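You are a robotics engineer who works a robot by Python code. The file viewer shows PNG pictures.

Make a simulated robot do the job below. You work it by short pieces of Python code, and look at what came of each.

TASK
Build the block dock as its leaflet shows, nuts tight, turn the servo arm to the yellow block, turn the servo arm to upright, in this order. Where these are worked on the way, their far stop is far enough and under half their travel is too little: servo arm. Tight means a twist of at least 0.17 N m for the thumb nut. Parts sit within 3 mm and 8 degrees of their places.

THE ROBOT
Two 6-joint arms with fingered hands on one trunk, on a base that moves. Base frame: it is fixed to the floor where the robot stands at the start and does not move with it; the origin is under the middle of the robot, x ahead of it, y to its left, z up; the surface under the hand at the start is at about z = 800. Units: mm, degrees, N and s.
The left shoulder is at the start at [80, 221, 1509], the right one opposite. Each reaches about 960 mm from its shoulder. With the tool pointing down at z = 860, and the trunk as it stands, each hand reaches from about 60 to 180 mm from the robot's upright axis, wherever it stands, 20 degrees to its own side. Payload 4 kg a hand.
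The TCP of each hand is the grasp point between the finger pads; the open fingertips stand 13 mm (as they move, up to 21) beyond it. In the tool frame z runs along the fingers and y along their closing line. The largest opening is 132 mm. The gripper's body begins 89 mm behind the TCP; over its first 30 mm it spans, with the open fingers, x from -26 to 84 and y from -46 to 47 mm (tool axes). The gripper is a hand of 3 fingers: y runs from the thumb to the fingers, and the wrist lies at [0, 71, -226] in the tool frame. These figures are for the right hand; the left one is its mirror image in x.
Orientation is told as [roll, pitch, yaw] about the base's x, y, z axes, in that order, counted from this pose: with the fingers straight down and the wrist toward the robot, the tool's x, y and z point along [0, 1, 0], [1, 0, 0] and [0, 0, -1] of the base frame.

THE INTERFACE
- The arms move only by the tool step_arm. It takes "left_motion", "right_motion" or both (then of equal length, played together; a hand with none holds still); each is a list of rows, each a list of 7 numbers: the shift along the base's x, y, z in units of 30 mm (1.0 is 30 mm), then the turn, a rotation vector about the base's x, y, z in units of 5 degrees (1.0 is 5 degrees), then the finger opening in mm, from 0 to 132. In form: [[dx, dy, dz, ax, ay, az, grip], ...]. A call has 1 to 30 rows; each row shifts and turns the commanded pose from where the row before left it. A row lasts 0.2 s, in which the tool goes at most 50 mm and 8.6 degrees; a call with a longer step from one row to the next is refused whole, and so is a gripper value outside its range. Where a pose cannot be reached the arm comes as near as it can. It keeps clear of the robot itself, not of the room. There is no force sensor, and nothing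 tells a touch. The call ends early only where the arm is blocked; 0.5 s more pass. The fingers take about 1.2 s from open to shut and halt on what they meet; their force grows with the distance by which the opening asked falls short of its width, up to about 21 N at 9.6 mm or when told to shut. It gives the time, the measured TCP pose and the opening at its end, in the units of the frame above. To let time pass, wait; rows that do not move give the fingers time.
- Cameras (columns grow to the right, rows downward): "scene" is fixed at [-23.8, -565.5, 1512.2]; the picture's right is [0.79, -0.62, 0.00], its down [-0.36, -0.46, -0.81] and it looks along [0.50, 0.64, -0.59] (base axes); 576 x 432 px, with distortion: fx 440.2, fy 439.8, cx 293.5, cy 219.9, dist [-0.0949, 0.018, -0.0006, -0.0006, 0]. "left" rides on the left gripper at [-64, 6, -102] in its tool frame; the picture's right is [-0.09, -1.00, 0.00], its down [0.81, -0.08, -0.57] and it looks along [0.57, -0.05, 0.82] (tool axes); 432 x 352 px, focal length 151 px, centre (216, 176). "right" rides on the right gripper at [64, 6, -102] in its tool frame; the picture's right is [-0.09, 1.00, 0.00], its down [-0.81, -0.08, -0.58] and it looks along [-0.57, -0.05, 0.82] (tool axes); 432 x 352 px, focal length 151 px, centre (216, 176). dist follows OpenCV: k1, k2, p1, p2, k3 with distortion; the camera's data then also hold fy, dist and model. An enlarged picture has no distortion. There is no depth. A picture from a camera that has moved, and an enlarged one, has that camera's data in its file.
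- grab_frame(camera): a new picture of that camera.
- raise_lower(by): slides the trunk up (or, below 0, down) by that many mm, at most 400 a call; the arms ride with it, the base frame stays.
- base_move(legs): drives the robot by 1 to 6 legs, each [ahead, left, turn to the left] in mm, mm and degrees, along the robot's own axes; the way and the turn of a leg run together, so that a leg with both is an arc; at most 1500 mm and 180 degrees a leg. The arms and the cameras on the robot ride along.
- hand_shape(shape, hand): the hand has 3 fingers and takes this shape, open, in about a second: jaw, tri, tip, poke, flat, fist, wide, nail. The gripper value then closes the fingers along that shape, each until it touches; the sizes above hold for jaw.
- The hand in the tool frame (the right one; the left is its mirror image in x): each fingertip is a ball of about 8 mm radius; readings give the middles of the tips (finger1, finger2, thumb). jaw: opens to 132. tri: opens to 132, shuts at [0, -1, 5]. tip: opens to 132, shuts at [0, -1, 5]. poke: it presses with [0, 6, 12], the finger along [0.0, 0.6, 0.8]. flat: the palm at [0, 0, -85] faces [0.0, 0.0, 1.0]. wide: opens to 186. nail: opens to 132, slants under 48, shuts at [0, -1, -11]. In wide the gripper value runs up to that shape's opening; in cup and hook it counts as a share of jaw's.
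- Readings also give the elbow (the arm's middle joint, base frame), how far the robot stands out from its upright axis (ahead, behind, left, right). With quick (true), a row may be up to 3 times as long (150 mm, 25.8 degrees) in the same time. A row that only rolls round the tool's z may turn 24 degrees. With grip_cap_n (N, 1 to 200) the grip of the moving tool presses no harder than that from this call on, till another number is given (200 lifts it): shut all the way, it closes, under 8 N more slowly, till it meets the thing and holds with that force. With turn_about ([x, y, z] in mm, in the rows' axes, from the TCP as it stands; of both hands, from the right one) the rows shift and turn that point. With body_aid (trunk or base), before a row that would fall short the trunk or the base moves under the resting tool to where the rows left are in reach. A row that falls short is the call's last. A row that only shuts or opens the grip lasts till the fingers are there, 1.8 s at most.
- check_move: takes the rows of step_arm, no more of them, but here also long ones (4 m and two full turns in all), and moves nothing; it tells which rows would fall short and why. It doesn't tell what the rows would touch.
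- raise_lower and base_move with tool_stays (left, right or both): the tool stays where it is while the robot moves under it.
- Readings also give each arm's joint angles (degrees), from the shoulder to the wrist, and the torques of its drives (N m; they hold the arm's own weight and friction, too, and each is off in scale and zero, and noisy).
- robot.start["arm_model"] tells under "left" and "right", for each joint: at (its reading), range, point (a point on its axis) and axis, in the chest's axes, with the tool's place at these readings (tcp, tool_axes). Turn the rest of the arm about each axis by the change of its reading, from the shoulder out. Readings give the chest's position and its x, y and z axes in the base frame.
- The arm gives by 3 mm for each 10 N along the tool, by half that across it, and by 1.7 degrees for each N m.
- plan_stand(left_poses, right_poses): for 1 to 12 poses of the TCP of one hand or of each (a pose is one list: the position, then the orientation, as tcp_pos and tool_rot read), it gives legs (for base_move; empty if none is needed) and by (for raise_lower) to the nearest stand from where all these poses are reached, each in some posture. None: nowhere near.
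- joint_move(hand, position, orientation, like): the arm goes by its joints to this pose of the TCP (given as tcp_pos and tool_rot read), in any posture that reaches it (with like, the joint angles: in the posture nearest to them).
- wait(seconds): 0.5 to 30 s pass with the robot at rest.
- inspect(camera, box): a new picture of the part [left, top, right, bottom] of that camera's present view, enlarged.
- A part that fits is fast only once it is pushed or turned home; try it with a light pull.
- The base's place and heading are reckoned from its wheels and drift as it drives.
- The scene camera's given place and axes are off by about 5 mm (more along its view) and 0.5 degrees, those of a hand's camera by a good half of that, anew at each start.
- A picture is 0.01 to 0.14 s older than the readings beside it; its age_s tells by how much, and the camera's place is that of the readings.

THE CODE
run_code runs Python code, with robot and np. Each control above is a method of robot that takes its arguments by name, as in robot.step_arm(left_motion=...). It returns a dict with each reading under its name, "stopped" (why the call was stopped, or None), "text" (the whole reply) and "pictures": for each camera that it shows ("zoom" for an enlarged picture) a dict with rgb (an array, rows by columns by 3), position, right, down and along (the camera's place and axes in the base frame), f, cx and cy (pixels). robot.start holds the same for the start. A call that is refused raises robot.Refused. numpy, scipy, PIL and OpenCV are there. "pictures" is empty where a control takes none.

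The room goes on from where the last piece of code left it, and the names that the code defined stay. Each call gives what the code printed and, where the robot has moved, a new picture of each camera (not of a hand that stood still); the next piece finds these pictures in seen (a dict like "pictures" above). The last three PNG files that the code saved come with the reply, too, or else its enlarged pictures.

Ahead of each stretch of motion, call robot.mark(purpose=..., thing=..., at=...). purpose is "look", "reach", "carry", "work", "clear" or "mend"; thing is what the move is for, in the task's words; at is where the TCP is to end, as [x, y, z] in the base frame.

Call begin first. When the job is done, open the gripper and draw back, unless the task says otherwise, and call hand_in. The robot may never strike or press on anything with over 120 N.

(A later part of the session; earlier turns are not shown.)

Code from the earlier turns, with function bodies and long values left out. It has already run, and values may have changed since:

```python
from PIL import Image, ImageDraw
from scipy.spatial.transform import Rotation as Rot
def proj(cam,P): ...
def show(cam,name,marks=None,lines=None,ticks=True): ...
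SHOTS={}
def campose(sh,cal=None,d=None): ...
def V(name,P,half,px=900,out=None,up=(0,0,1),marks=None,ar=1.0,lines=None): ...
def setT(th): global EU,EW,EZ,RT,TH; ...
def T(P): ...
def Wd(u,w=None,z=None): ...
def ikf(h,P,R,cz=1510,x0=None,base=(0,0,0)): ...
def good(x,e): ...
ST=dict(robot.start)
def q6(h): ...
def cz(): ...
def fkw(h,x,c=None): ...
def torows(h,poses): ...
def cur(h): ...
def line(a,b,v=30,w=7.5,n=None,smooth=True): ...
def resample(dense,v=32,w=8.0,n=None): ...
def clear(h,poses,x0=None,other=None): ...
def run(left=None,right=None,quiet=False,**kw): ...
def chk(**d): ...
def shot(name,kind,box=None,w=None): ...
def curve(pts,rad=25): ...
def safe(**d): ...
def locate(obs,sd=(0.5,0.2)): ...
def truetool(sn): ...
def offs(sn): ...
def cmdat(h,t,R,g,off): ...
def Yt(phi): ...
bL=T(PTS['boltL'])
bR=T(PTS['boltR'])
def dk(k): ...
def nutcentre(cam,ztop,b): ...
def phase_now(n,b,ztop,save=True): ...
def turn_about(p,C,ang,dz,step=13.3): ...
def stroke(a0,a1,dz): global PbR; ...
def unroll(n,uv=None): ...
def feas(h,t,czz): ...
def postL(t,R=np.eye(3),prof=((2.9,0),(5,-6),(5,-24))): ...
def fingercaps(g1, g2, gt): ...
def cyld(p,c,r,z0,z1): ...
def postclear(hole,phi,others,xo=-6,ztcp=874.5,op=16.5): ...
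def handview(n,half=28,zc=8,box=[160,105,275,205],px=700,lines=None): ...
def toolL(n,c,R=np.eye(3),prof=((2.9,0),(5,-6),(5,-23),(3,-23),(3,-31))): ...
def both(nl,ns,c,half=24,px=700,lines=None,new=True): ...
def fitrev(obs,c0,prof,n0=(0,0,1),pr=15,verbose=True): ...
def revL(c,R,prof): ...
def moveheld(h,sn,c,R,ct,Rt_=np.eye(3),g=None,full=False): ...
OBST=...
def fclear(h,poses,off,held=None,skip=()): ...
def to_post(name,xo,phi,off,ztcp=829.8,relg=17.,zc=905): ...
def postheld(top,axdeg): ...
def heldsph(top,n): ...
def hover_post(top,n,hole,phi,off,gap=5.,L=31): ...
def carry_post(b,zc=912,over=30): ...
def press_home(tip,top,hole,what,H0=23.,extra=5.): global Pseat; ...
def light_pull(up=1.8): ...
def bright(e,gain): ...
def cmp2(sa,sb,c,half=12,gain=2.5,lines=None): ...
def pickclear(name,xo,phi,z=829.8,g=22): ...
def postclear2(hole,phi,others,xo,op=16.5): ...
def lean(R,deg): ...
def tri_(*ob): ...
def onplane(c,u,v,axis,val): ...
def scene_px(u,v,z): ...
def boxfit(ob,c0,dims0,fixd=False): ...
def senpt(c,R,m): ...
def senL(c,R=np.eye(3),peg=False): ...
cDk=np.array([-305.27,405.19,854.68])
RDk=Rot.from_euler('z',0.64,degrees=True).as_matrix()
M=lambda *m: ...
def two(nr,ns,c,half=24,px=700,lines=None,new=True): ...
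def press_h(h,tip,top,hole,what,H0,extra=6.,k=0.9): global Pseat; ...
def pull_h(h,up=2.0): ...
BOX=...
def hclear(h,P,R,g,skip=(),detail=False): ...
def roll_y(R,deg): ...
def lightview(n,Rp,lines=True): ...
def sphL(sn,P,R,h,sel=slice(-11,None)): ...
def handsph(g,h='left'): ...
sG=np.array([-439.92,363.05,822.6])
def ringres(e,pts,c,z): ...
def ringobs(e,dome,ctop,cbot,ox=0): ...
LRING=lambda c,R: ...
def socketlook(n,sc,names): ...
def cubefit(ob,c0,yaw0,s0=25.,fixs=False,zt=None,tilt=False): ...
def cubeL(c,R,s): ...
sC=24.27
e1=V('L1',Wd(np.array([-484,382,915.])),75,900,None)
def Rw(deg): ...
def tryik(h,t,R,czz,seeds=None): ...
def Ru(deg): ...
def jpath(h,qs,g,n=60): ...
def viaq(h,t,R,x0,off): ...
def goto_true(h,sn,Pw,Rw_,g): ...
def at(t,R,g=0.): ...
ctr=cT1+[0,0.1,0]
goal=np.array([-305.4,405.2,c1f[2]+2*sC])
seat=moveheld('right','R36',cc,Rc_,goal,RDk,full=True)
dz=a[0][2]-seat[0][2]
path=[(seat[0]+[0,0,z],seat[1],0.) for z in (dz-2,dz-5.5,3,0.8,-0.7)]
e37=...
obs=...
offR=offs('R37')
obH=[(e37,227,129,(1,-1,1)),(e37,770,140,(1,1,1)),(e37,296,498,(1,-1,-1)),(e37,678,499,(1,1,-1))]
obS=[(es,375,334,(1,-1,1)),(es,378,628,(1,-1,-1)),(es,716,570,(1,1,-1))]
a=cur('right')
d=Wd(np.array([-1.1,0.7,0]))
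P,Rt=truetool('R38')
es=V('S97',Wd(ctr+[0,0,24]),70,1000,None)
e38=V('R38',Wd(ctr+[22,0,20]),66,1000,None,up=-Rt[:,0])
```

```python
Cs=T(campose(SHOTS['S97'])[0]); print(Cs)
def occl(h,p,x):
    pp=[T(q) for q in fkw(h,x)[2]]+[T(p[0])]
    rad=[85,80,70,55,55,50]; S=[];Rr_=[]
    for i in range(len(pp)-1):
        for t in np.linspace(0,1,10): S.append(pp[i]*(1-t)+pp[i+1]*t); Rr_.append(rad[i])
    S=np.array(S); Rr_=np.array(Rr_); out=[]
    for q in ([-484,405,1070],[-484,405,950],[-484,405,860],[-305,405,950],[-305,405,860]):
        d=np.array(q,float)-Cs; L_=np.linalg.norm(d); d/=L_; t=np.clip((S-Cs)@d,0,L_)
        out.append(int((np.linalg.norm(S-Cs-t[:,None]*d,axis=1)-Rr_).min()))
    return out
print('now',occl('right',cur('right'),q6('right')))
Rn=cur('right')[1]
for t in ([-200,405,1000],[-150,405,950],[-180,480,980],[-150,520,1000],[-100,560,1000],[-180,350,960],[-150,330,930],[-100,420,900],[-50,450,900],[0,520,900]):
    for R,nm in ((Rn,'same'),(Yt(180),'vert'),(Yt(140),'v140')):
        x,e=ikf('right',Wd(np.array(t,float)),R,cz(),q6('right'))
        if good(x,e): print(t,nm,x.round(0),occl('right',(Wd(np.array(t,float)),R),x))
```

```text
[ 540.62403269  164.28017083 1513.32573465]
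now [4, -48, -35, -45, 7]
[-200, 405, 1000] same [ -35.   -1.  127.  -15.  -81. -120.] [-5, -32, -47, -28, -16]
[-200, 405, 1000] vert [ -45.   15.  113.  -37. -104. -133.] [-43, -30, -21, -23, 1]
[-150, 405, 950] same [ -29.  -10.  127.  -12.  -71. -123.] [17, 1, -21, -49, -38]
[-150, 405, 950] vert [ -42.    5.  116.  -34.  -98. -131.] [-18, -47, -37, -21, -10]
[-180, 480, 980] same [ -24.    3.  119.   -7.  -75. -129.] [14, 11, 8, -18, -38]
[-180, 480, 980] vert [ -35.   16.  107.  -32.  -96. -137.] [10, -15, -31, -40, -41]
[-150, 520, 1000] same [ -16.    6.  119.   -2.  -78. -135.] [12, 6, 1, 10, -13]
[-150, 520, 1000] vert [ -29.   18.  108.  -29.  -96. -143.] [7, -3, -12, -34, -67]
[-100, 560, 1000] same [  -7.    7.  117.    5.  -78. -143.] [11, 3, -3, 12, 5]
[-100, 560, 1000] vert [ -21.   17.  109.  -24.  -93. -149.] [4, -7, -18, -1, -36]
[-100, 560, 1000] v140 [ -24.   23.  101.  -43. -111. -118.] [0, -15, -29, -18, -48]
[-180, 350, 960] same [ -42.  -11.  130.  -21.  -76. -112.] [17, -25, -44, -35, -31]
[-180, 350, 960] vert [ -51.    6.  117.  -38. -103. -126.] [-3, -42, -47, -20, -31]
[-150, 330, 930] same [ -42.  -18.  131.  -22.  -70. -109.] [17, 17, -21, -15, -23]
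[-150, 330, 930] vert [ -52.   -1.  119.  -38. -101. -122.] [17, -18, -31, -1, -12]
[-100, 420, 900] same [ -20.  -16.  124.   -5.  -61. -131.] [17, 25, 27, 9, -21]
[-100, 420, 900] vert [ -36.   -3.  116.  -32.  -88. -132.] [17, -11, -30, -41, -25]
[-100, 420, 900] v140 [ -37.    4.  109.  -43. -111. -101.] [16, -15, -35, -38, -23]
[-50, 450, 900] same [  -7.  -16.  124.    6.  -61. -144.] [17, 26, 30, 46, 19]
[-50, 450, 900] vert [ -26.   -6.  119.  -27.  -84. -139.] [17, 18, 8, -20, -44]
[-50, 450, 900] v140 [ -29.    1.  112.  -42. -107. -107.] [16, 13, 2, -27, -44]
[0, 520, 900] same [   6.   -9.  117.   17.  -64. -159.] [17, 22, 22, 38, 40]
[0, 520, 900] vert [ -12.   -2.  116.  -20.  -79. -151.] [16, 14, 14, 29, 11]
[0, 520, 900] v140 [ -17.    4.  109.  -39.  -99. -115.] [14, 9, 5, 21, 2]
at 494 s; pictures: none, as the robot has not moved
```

```python
im=Image.new('RGB',(1500,1000)); EV={}
for i,sn in enumerate(['L113','L112','S91']):
    for j,z in enumerate((945,861)):
        e=V(sn,Wd(np.array([-484,381,z+0.])),22,500,None); EV[(sn,j)]=e
        im.paste(show(bright(e,1.8),None),(500*i,500*j))
im.save('p.png')
print(SHOTS['L1'].get('d'))
print(onplane(e1,446,714,1,380.5),onplane(e1,443,306,1,380.5),onplane(e1,445,540,1,381))
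```

```text
[-0.05887348 -0.05156754 -0.00048433 -0.07294645 -0.0782696  -0.01626879]
[-484.79040985  380.5         860.00480107] [-485.1599635   380.5         942.09916183] [-484.89661173  381.          897.75064796]
at 494 s; pictures: p.png
```

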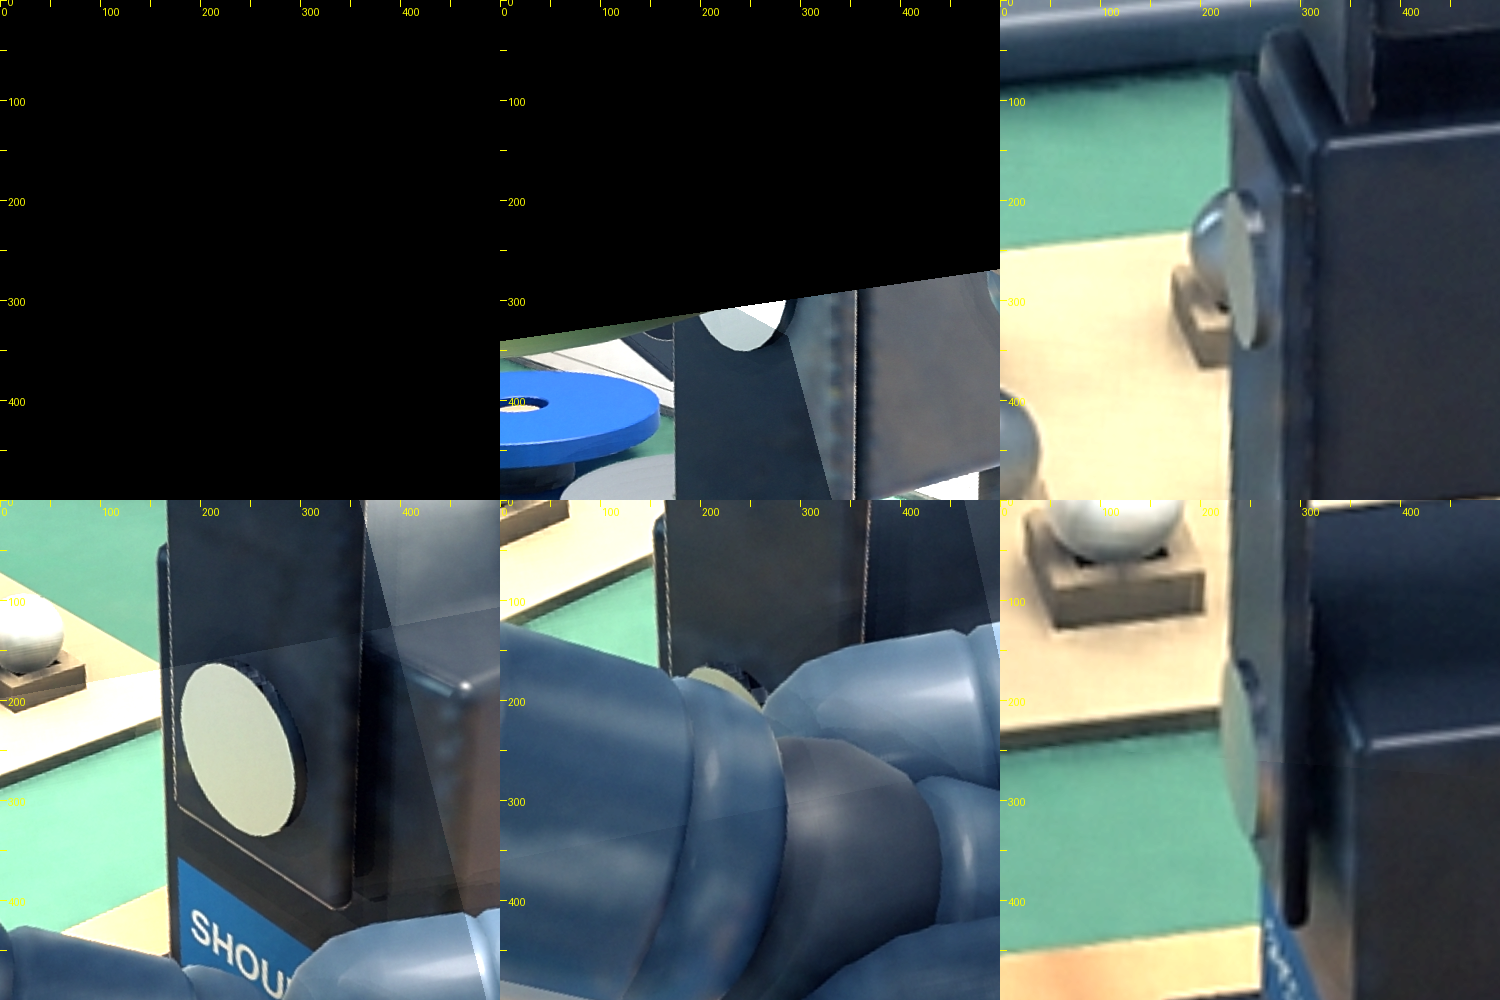

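```python
pS=tri_((EV[('L113',1)],238,249),(EV[('S91',1)],238,248),(e1,446,714))
pE=tri_((EV[('S91',0)],241,272),(e1,443,306))
# bracket outline from the side view, fork from the first scene picture
for nm,(u,v) in dict(topL=(371,218),topR=(518,220),botL=(385,758),botR=(510,758)).items(): print(nm,onplane(e1,u,v,1,381.8).round(1))
ef=V('S0',Wd(np.array([-484,405,1035.])),55,900,None); show(bright(ef,1.3),'p.png')
eb=V('S91',Wd(np.array([-484,405,945.])),45,900,None); show(bright(eb,2.0),'n.png')
```

```text
[-484.83  380.09  860.77] [0.31, 0.04, 0.33]
[-485.18  380.42  942.18] [0.05, 0.05]
topL [-496.1  381.8  956.5]
topR [-473.5  381.8  955.8]
botL [-496.2  381.8  848.8]
botR [-472.7  381.8  848. ]
at 494 s; pictures: p.png, n.png
```

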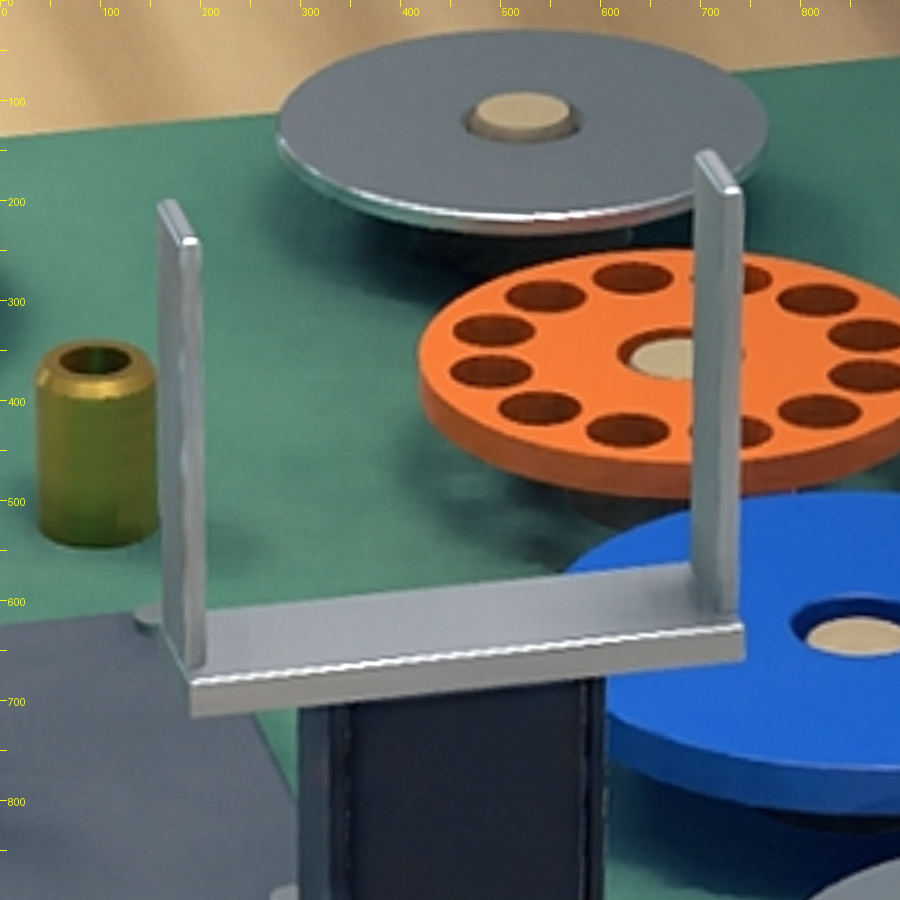

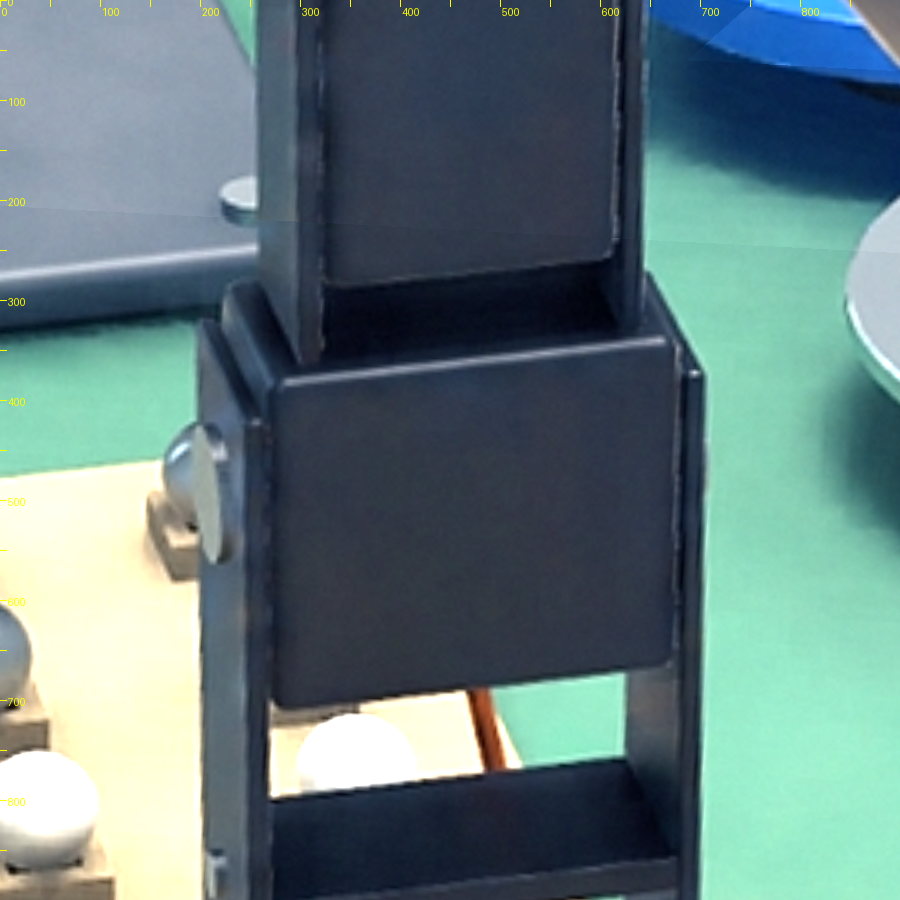

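```python
print([onplane(ef,u,v,0,-484.9+du).round(1) for u,v,du in [(179,222,0),(718,170,0)]], onplane(ef,190,682,1,368.5).round(1), onplane(ef,745,624,1,442).round(1))
print([onplane(eb,u,v,0,-473.5).round(1) for u,v in [(246,423),(705,373)]])
PV=np.array([-484.9,405.3,860.7]); RG=81.5; B0=55.
def servo_true(th,back=0.):
    R=Rw(th-B0)@Yt(180); t=PV+RG*np.array([np.sin(np.radians(th)),0,np.cos(np.radians(th))])-(RT.T@R)[:,2]*(5+back)
    return t,R
BOX['cube1']=([-331,380.5,854],[-281,429.5,903.3]); BOX['cube2']=([-329.6,380.5,903],[-280.6,429.5,951.8])
offL=np.array([-1.8,0.5,-1.0]); ro=Rot.from_rotvec(np.radians(Wd(np.array([0.3,0,-0.6])))).as_matrix()
t,R=servo_true(0,48); preL=cmdat('left',t,ro.T@R,76,offL); print(t)
a=cur('left'); b=cur('right')
rel=[(b[0],b[1],52.),(b[0],b[1],62.),(b[0]-b[1][:,2]*4,b[1],70.)]
pk=cmdat('right',[-85,540,965],b[1],74,np.zeros(3))
prr=resample(curve([rel[-1],(b[0]-b[1][:,2]*30+Wd(np.array([30.,0,0])),b[1],74.),at([-200,430,975],b[1],74),pk],rad=[20,40]),v=36)
n=len(prr); pll=resample(curve([a,(a[0]+Wd(np.array([4.,62,-3])),line(a,preL,n=10,smooth=False)[6][1],84.),preL],rad=25),n=n)
xr=clear('right',prr); xl=clear('left',pll,other=(prr,xr)); print(n,occl('right',pk,xr[-1]))
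print([hclear('right',T(p[0])+offR,p[1],p[2]) for p in prr[:6]]); print([hclear('left',T(p[0])+offL,p[1],p[2]) for p in pll])
print(robot.check_move(left_motion=torows('left',[a]*3+pll),right_motion=torows('right',rel+prr))['text'])
```

```text
[array([-484.9,  371.8, 1068.1]), array([-484.9,  438.7, 1068.5])] [-465.6  368.5 1016.2] [-481.6  442.  1008.5]
[array([-473.5,  381.9,  956.4]), array([-473.5,  428.5,  956.3])]
[-528.31505835  405.3         972.59955113]
right 10 rows {'servo': 149, 'leaf': 132, 'low': 924, 'arm': 223} end q [  -6.    1.  118.    6.  -73. -144.]  []
left 10 rows {'servo': 3, 'leaf': 241, 'low': 952, 'arm': 223} end q [  36.   33.   63.   64. -101.  157.]  []
10 [14, 10, 7, 22, 19]
[(10.4, 'cube2'), (12.7, 'cube2'), (29.7, 'cube2'), (57.1, 'cube2'), (83.4, 'cube2'), (106.4, 'cube2')]
[(56.5, 'upper'), (56.0, 'upper'), (55.3, 'upper'), (54.9, 'upper'), (54.0, 'brack'), (50.8, 'brack'), (42.1, 'fork'), (33.0, 'fork'), (27.4, 'fork'), (25.1, 'fork')]
every row is in reach
left fingertips at the last pose, as now bent (base frame): [[485.0, 392.0, 959.0], [481.0, 379.0, 979.0], [624.0, 338.0, 970.0]]
right fingertips at the last pose, as now bent (base frame): [[503.0, -94.0, 959.0], [509.0, -74.0, 971.0], [563.0, -103.0, 965.0]]
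at 494 s; pictures: scene
```

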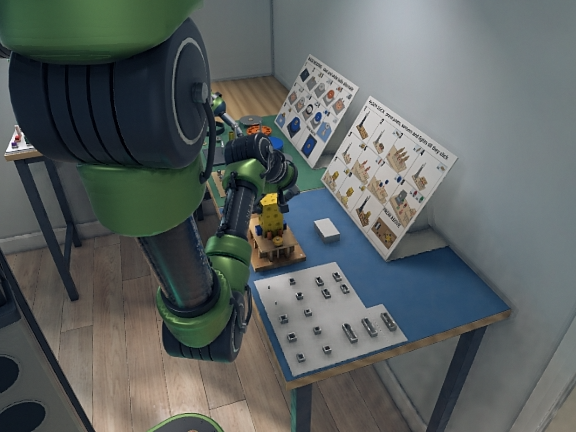

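```python
robot.mark(purpose='clear',thing='second yellow block',at=rel[-1][0].round(0).tolist())
run(right=rel,quiet=True)
robot.mark(purpose='reach',thing='servo arm',at=Wd(servo_true(0)[0]).round(0).tolist())
run(left=pll,right=prr)
shot('S98','scene',[215,115,320,280],w=70)
es=V('S98',Wd(ctr+[0,0,20]),75,1000,None); show(bright(es,1.3),'n.png',lines=cubeL(goal,RDk,sC)+cubeL(np.array([-306.3,405.2,878.95]),RDk,sC))
shot('L125','left',[130,20,310,250]); P,Rt=truetool('L125')
el=V('L125',Wd(np.array([-490,405,915.])),110,1100,None); show(bright(el,1.6),'p.png')
```

```text
left T [-528.65  406.74  972.63] err [-2.14  1.94 -0.97] [ 0.38  0.23 -0.43] rot [54.9, 0.2, 161.1] gap 76.4 cz 1401.2 t 498.1
right T [-82.53 535.29 970.43] err [ 2.47 -4.71  5.43] [ 0.9  -0.02 -1.05] rot [-30.1, -0.4, 161.6] gap 73.1 cz 1401.2 t 498.1
at 498 s; pictures: scene, right, left, n.png, p.png
```

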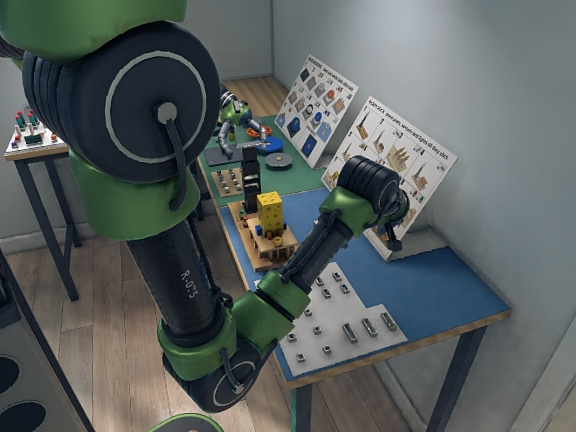

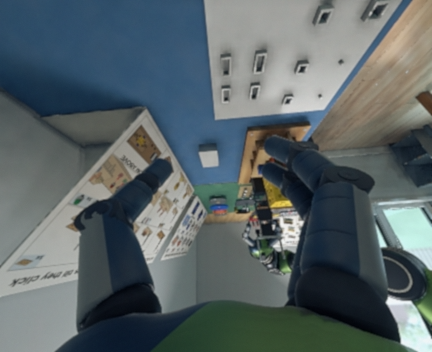

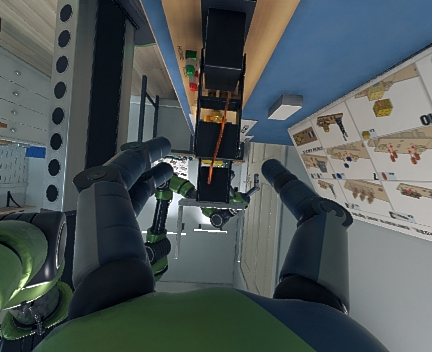

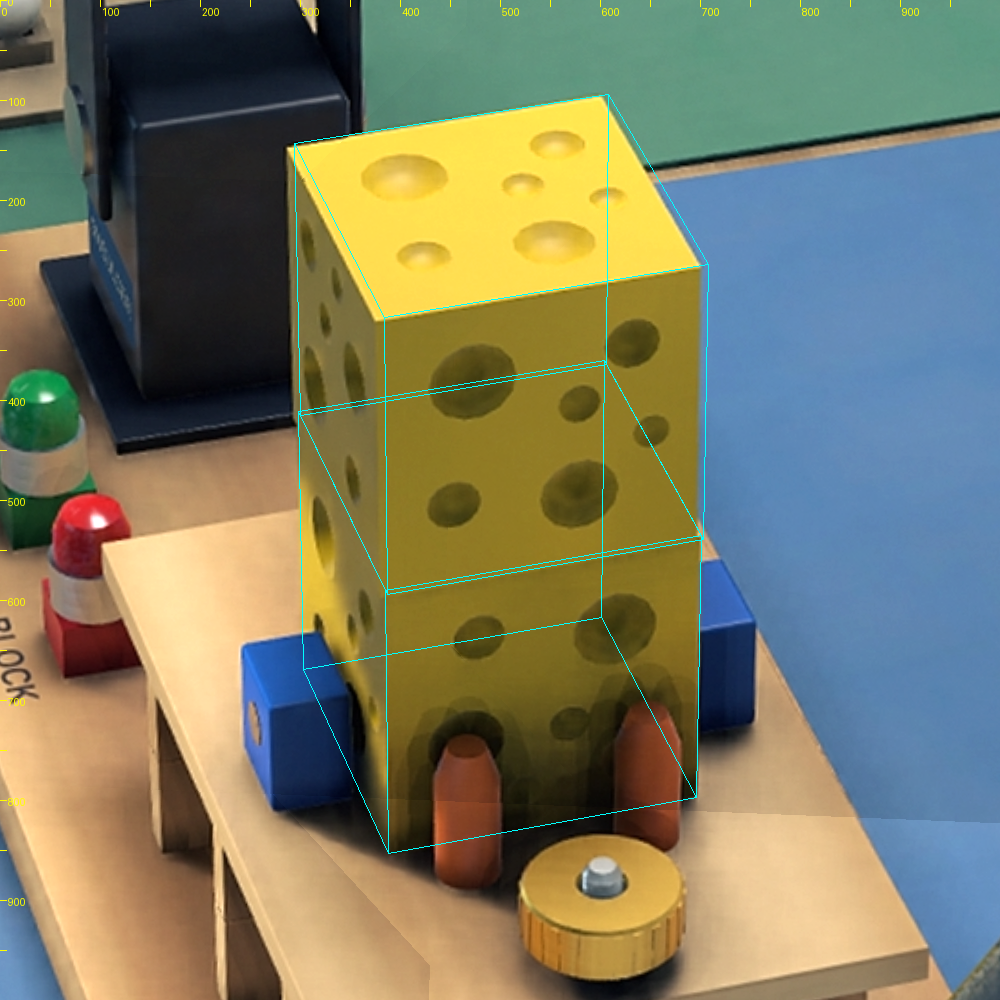

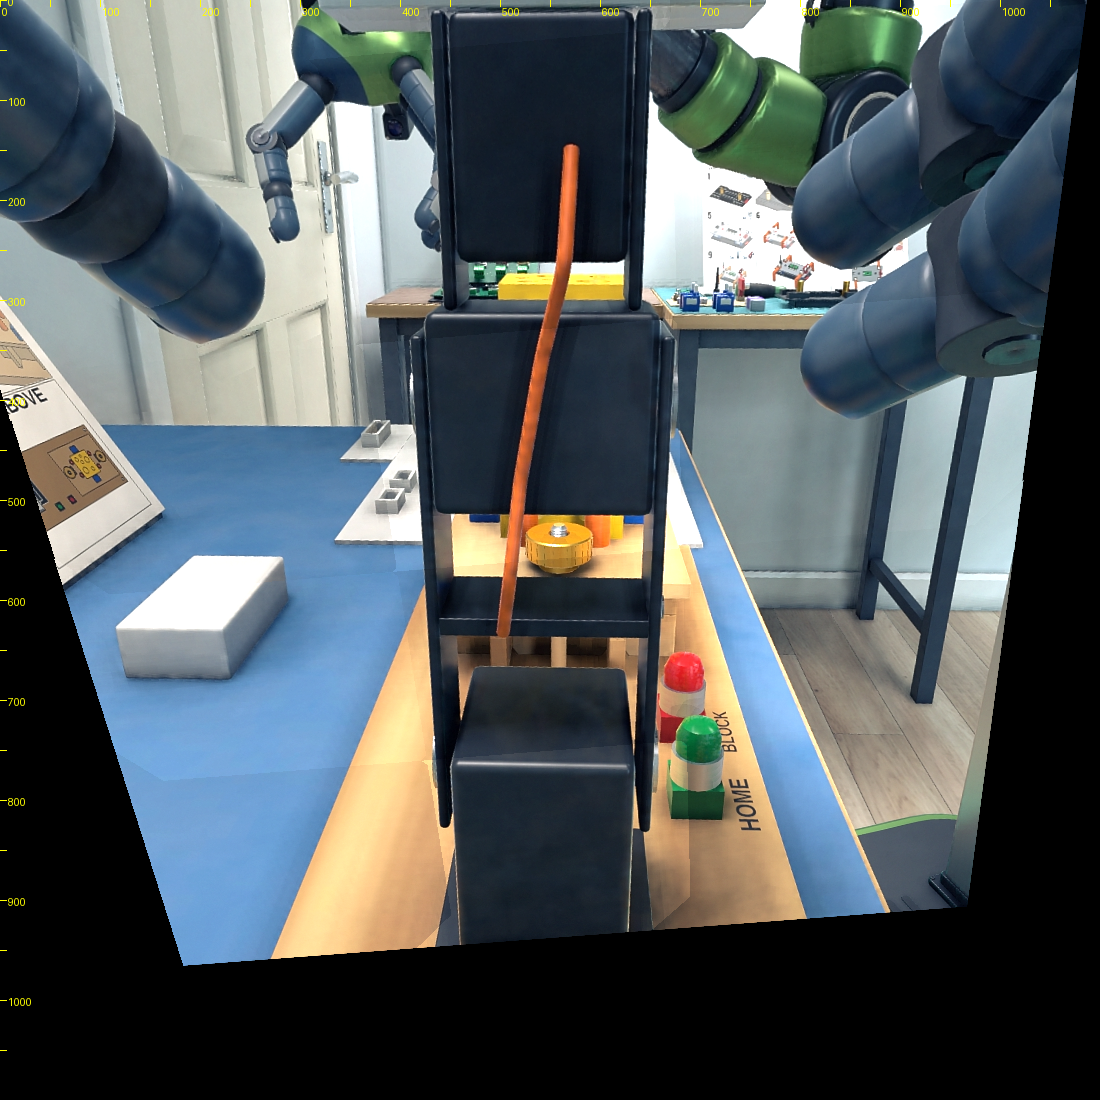

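```python
obs=[(el,674,334,np.array([-496.3,381.8,956.3])),(el,412,334,np.array([-496.3,428.6,956.3])),(el,650,831,np.array([-496.3,381.8,848.8])),(el,439,827,np.array([-496.3,428.6,848.8])),
     (el,559,526,'boltL'),(el,723,819,sG+[-7.4,-7.4,-9.85]),(el,671,818,sG+[-7.4,7.4,-9.85])]
locate(obs,sd=(1.5,0.3)); offL=offs('L125')
P,Rt=truetool('L125'); ro=Rt@cur('left')[1].T
def servo_cmd(th,g=0.,back=0.,off=None):
    t,R=servo_true(th,back); return cmdat('left',t,ro.T@R,g,offL if off is None else off)
a=cur('left'); app=[(p[0],p[1],g) for p,g in zip(line(a,servo_cmd(0,66),n=5),(75,73,70,67,66))]
sw=[servo_cmd(th) for th in np.arange(4,81,4.)]
xs=clear('left',app+sw); print([x.round(0).astype(int).tolist() for x in xs[4::4]])
print([hclear('left',T(p[0])+offL,p[1],p[2],skip=('brack',)) for p in app])
print([hclear('left',T(p[0])+offL,p[1],47,skip=('brack','upper','fork')) for p in sw[::2]+sw[-1:]])
chk(left=app+sw)
```

```text
located L125 [-0.84 -3.04 -2.28 -0.53 -0.01  0.08] res [0.23, 0.28, 0.16, 0.29, 0.34, 0.25, 0.27]
L125 true TCP [-530.83  405.62  970.79] off [-4.31  0.82 -2.81] rot off [ 0.48 -0.29 -0.4 ]
left 25 rows {'servo': -48, 'leaf': 224, 'low': 864, 'arm': 211} end q [ -8.  -6. 112. -13. -63. 161.]  []
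[[34, 26, 69, 64, -99, 158], [29, 19, 88, 53, -96, 159], [22, 12, 102, 40, -92, 157], [14, 5, 111, 25, -84, 155], [3, -1, 115, 7, -74, 155], [-8, -6, 112, -13, -63, 161]]
[(22.7, 'upper'), (17.9, 'upper'), (15.4, 'upper'), (14.4, 'upper'), (15.0, 'upper')]
[(53.9, 'house'), (53.4, 'house'), (51.6, 'house'), (48.9, 'house'), (46.5, 'house'), (44.5, 'house'), (43.0, 'house'), (42.1, 'house'), (33.0, 'deck'), (21.6, 'deck'), (10.2, 'cube2')]
every row is in reach
left fingertips at the last pose, as now bent (base frame): [[473.0, 272.0, 883.0], [466.0, 251.0, 872.0], [557.0, 231.0, 877.0]]
at 498 s; pictures: scene
```

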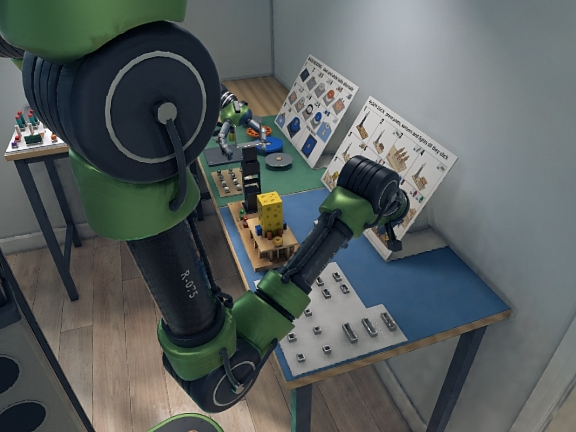

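```python
run(left=app); print(ST['left_fingertips'])
shot('L126','left',[130,10,310,250]); P,Rt=truetool('L126')
el=V('L126',Wd(np.array([-490,405,918.])),95,1100,None); show(bright(el,1.6),'p.png',marks=[Wd(np.array(q)) for q in ([-496.3,381.8,956.3],[-496.3,428.6,956.3],[-496.3,381.8,848.8],[-496.3,428.6,848.8])])
shot('S99','scene',[215,115,300,230],w=60)
es=V('S99',Wd(np.array([-484.9,405,945.])),75,1000,None); show(bright(es,1.7),'n.png')
```

```text
left T [-487.27  405.38  947.52] err [-2.59  0.9  -0.37] [ 0.65 -0.04 -0.25] rot [54.8, 0.2, 161.1] gap 65.1 cz 1401.2 t 499.6
[[-11.9, 40.4, 5.9], [12.2, 41.4, 5.1], [-0.2, -41.7, 4.1]]
at 500 s; pictures: scene, left, p.png, n.png
```

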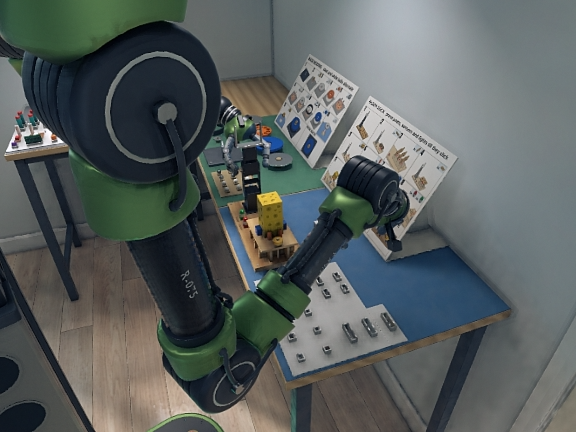

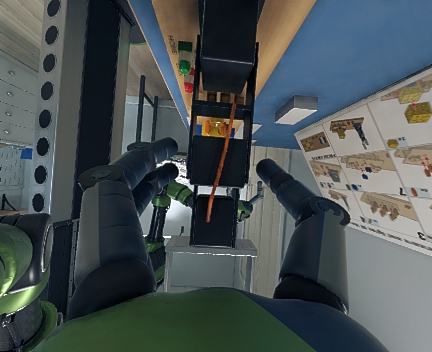

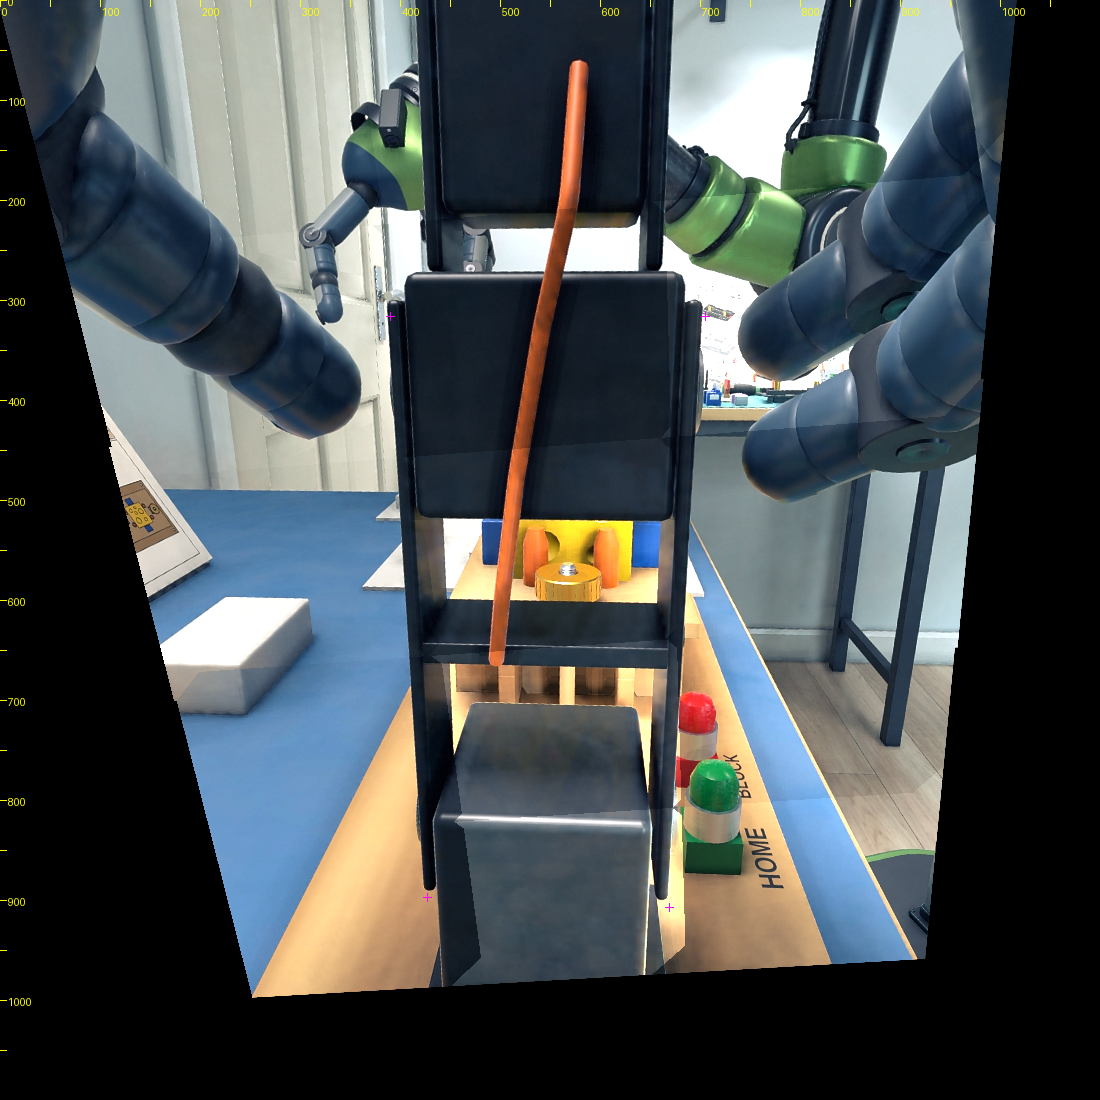

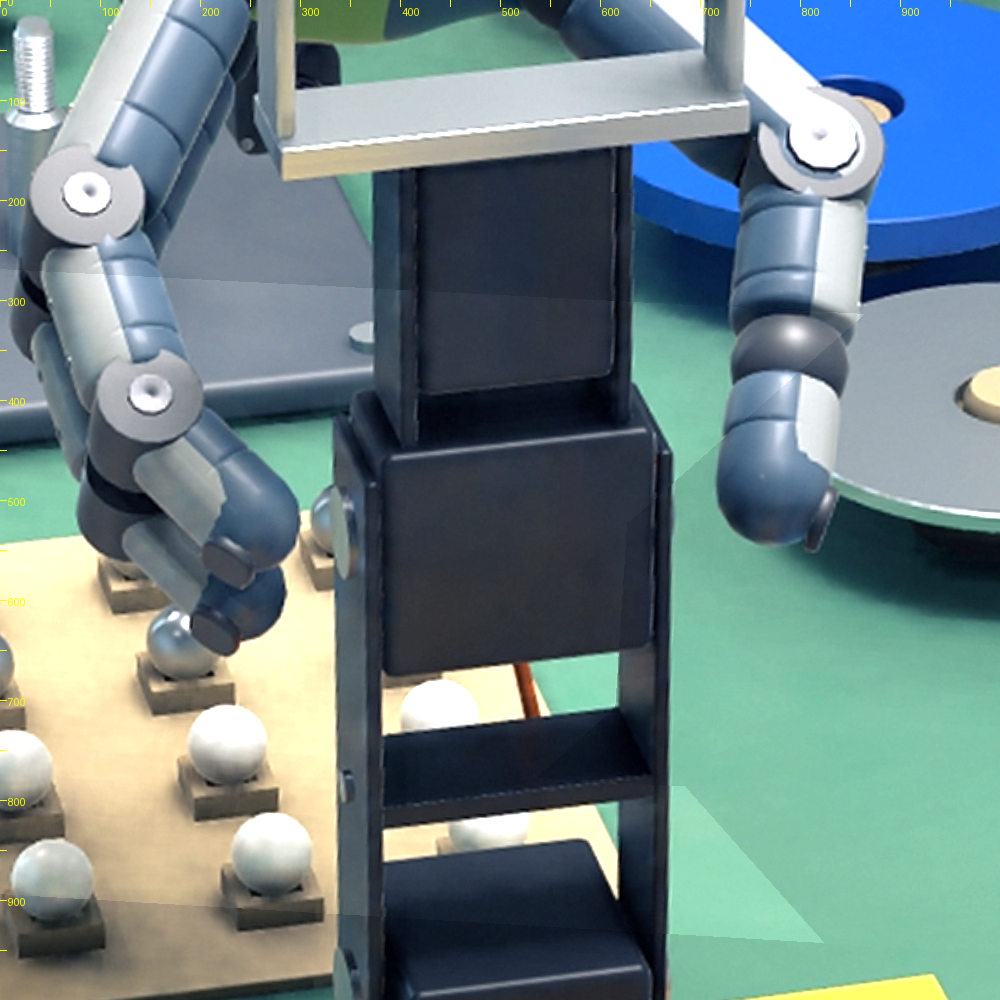

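```python
obs=[(el,701,299,np.array([-496.3,381.8,956.3])),(el,387,299,np.array([-496.3,428.6,956.3])),(el,668,900,np.array([-496.3,381.8,848.8])),(el,423,890,np.array([-496.3,428.6,848.8])),
     (el,568,566,'boltL'),(el,742,875,sG+[-7.4,-7.4,-9.85]),(el,685,872,sG+[-7.4,7.4,-9.85])]
locate(obs,sd=(1.5,0.3)); offL=offs('L126'); P,Rt=truetool('L126')
for q in ST['left_fingertips']: print(T(P+Rt@np.array(q)).round(1))
print(servo_true(0)[0])
```

```text
located L126 [-0.43 -3.48 -0.5  -0.54 -0.01  0.07] res [0.05, 0.19, 0.17, 0.19, 0.46, 0.22, 0.45]
L126 true TCP [-487.7   404.75  945.21] off [-3.02  0.27 -2.67] rot off [ 0.75 -0.58 -0.22]
[-489.5  364.4  931.9]
[-476.4  363.4  952.1]
[-484.6  446.5  942.9]
[-488.99576022  405.3         945.06788218]
at 500 s; pictures: none, as the robot has not moved
```

```python
a=cur('left'); P1=a[0]+Wd(np.array([-1.3,0.2,-1.0]))
run(left=[(P1,a[1],56.),(P1,a[1],0.)],grip_cap_n=16); print(ST['left_fingertips'],ST['left_joint torques'])
shot('L127','left',[130,10,310,250]); P,Rt=truetool('L127')
el=V('L127',Wd(np.array([-490,405,918.])),95,1100,None); show(bright(el,1.6),'p.png')
shot('S100','scene',[215,115,300,230],w=60)
es=V('S100',Wd(np.array([-484.9,405,975.])),110,1000,None); show(bright(es,1.7),'n.png')
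```

```text
left T [-487.18  407.39  945.37] err [-1.2   2.7  -1.51] [ 0.59 -0.12 -0.36] rot [54.9, 0.1, 161.1] gap 42.8 cz 1401.2 t 501.4
[[-12.0, 30.2, 5.0], [12.5, 30.5, 4.5], [0.5, -29.2, 2.8]] [-0.12, 21.35, -0.25, 8.44, 0.73, -0.01, -0.27]
at 501 s; pictures: scene, left, p.png, n.png
```

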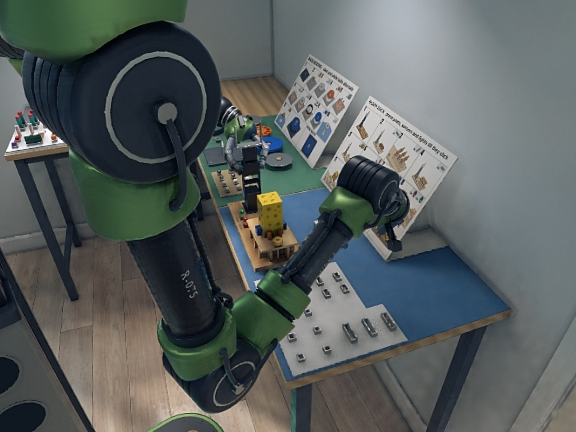

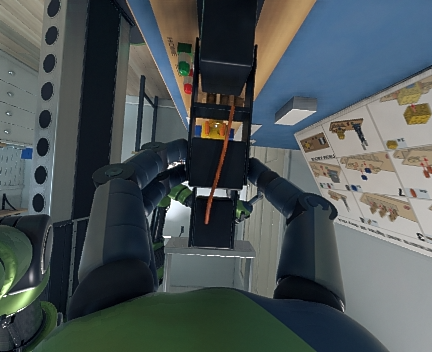

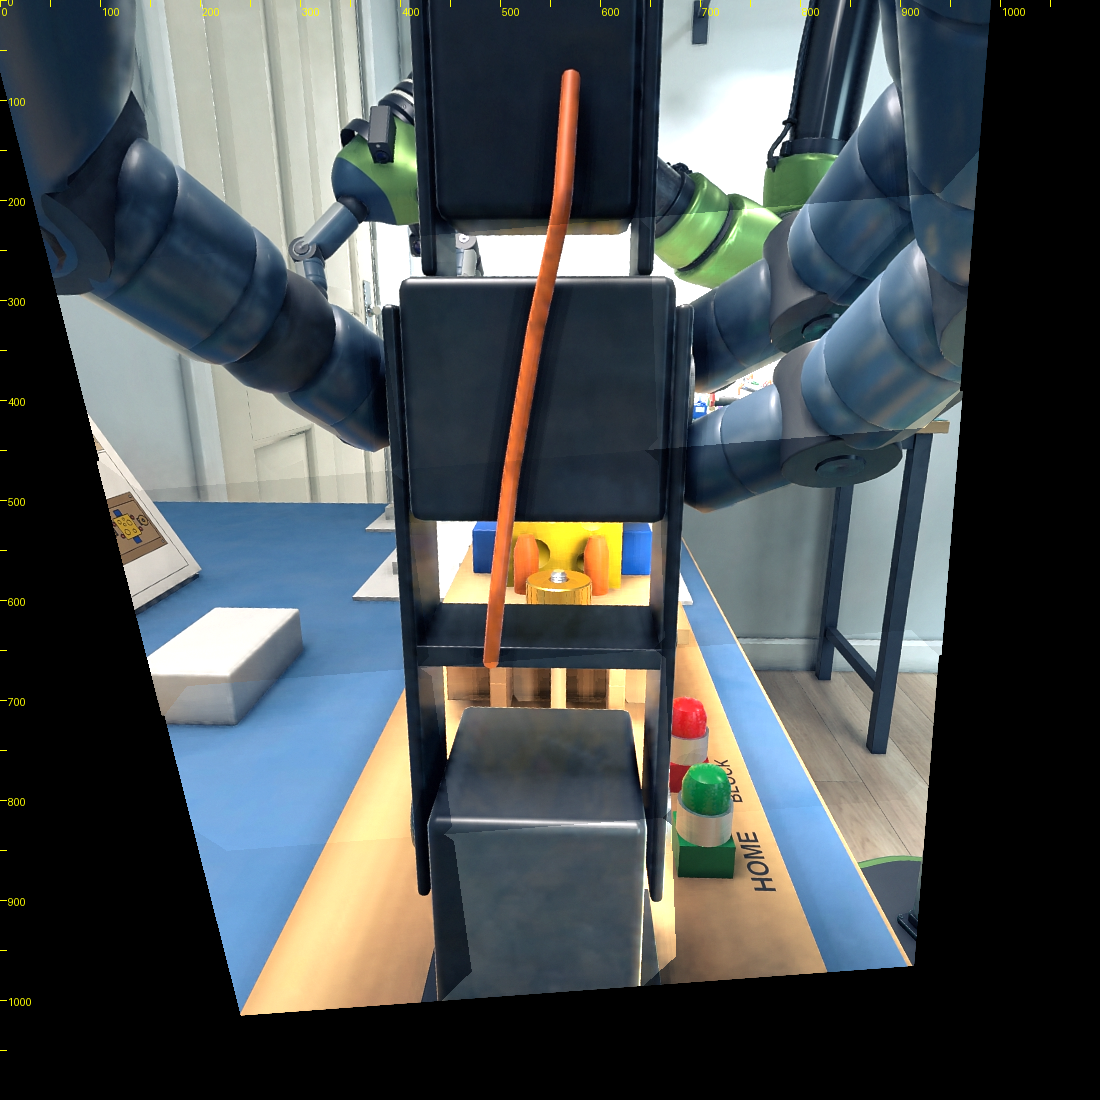

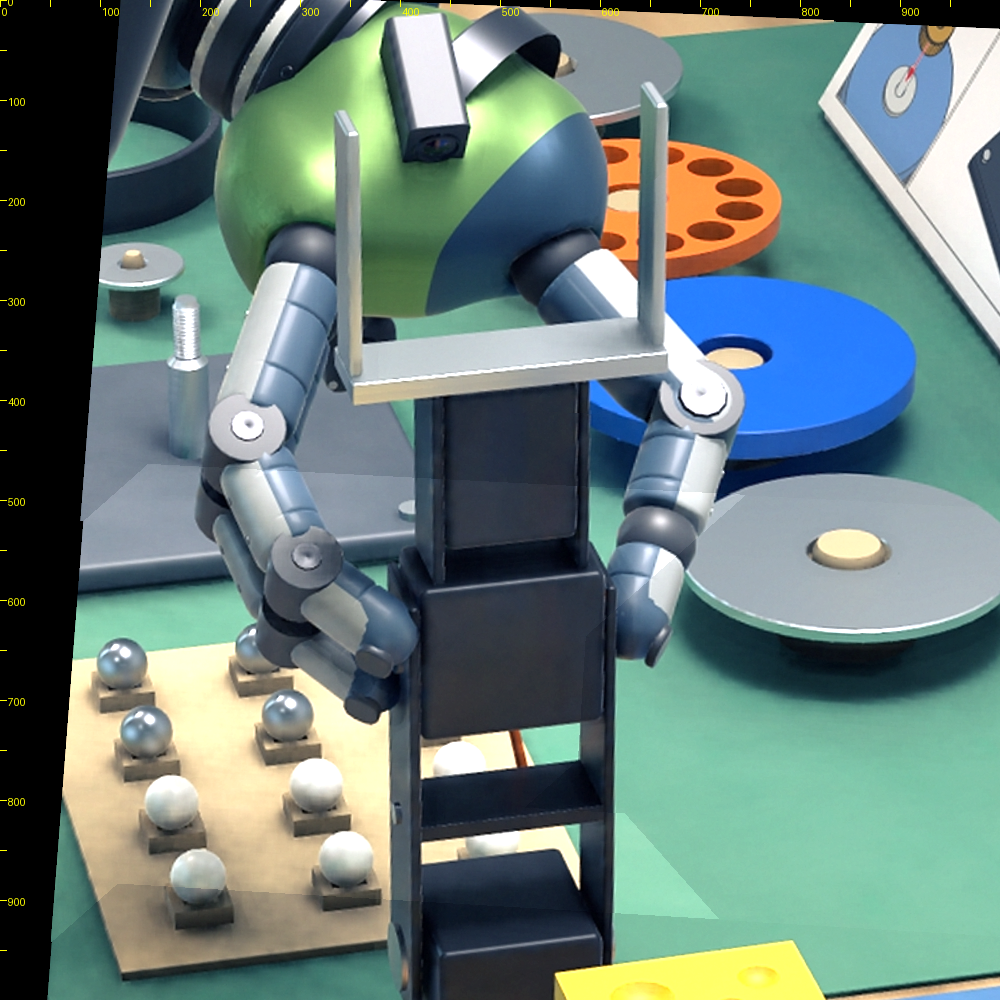

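```python
G0=cur('left'); off0=np.array([-2.8,0.4,-2.4]); off1=np.array([-0.8,0.4,-0.8])
def swing(th):
    f=np.clip(th/70,0,1); Rr_=Rw(th); P0=G0[0]+Wd(off0)
    return (Wd(PV)+Rr_@(P0-Wd(PV))-Wd(off0+(off1-off0)*f),Rr_@G0[1],0.)
ths=[1.5,5,10,16,22,28,34,40,46,52,56.5,59,60]
path=[swing(t) for t in ths]
robot.mark(purpose='work',thing='servo arm',at=swing(70)[0].round(0).tolist())
def armL(th):
    """outline of the servo arm's fork at angle th"""
    R=Rot.from_euler('y',th,degrees=True).as_matrix(); L=[]
    for y in (-33.45,33.45): L.append(np.array([[-6,y,150.5],[-6,y,207.6],[6,y,207.6],[6,y,150.5]]))
    L.append(np.array([[-8,-35,150.3],[8,-35,150.3],[8,35,150.3],[-8,35,150.3],[-8,-35,150.3]]))
    return [Wd(l@R.T+PV) for l in L]
if safe(left=path):
    run(left=path); print(ST['left_fingertips'],ST['left_joint torques'])
    shot('S101','scene',[225,135,310,260],w=60)
    es=V('S101',Wd(np.array([-370,405,925.])),110,1100,None); show(bright(es,1.5),'n.png',lines=armL(60))
```

```text
left T [-415.15  406.08  906.95] err [-1.95  1.39 -0.03] [-0.12 -0.05 -0.47] rot [-5.2, -0.1, 161.1] gap 42.7 cz 1401.0 t 504.4
[[-12.2, 29.9, 6.0], [12.5, 30.5, 4.5], [0.5, -29.2, 2.8]] [-0.65, 9.7, 1.49, 7.18, -0.08, 0.43, -0.35]
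at 504 s; pictures: scene, left, n.png
```

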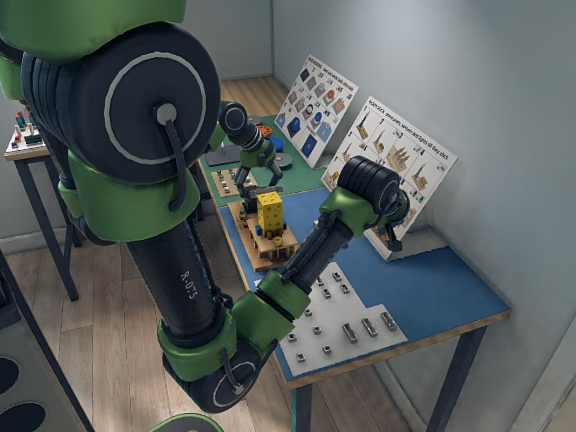

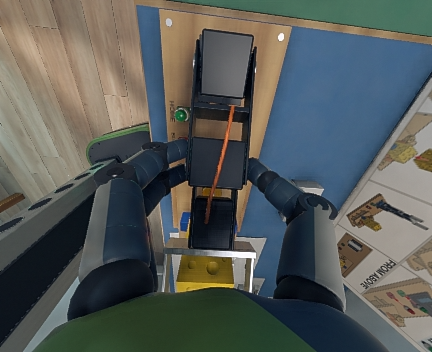

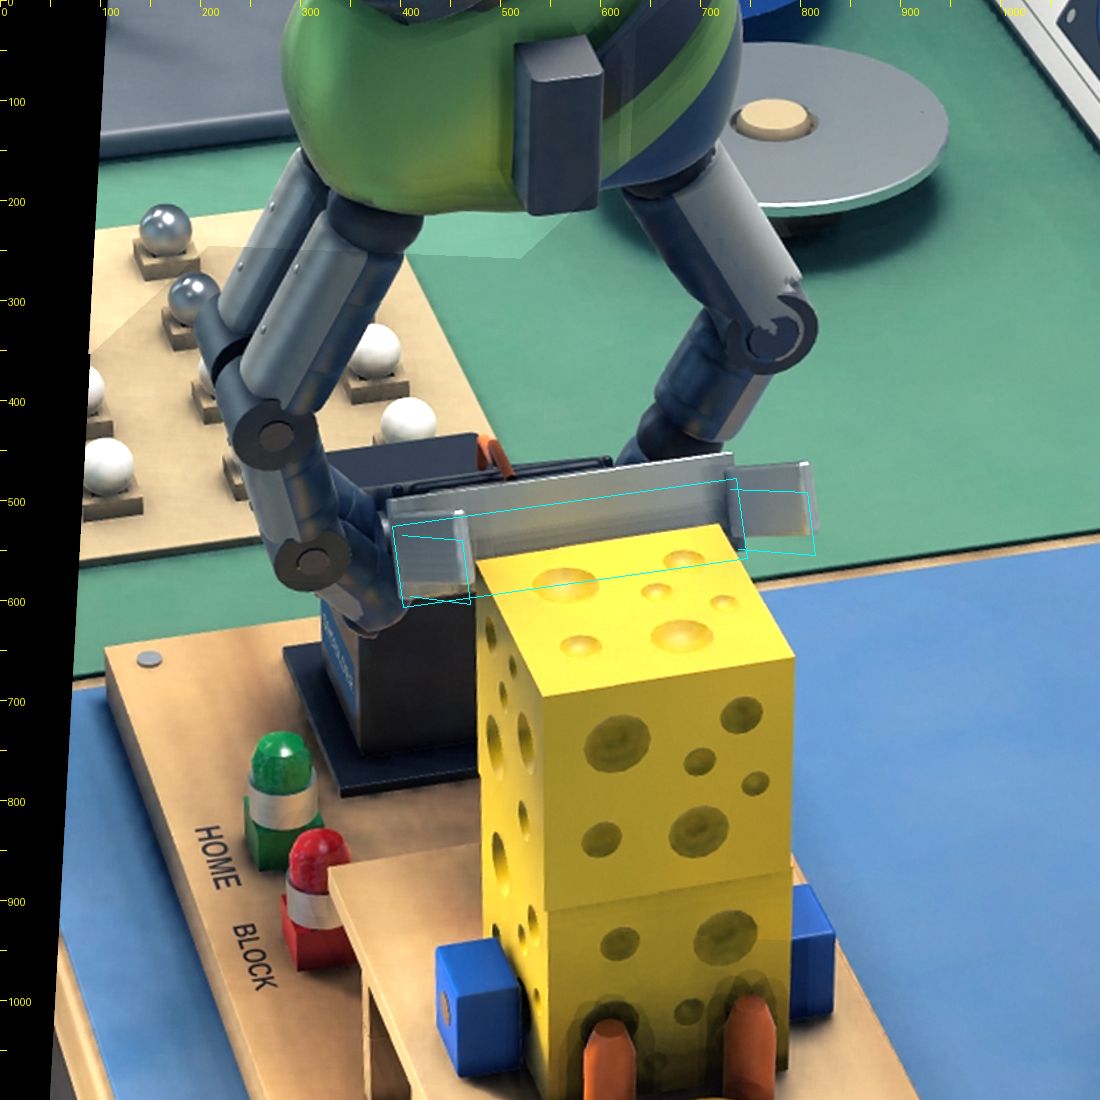

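```python
def armang(es,pts):
    out=[]
    for (u,v),m in pts:
        ths_=np.arange(-10,95,0.05); Q=np.array([Rot.from_euler('y',t,degrees=True).as_matrix()@np.array(m)+PV for t in ths_])
        d=np.linalg.norm(proj(es,[Wd(q) for q in Q])-[u,v],axis=1); out.append((round(float(ths_[d.argmin()]),2),round(float(d.min()),1)))
    print('angle',out)
armang(es,[((465,544),[0,-33.45,207.6]),((810,495),[0,33.45,207.6])])
path=[swing(t) for t in (61.5,64.5,67.5,69.3,70)]
run(left=path); print(ST['left_fingertips'],ST['left_joint torques'])
shot('S102','scene',[225,135,310,260],w=60)
es=V('S102',Wd(np.array([-370,405,925.])),110,1100,None); show(bright(es,1.5),'n.png',lines=armL(68.5))
```

```text
angle [(58.55, 2.3), (58.5, 2.0)]
left T [-409.14  407.34  894.45] err [-2.44  2.65  0.64] [-0.29  0.1  -0.44] rot [-15.3, -0.1, 161.2] gap 42.7 cz 1401.1 t 505.8
[[-12.2, 29.9, 6.0], [12.5, 30.5, 4.5], [0.5, -29.2, 2.8]] [-0.7, 6.68, 0.47, 6.57, -0.06, 0.21, -0.31]
at 506 s; pictures: scene, left, n.png
```

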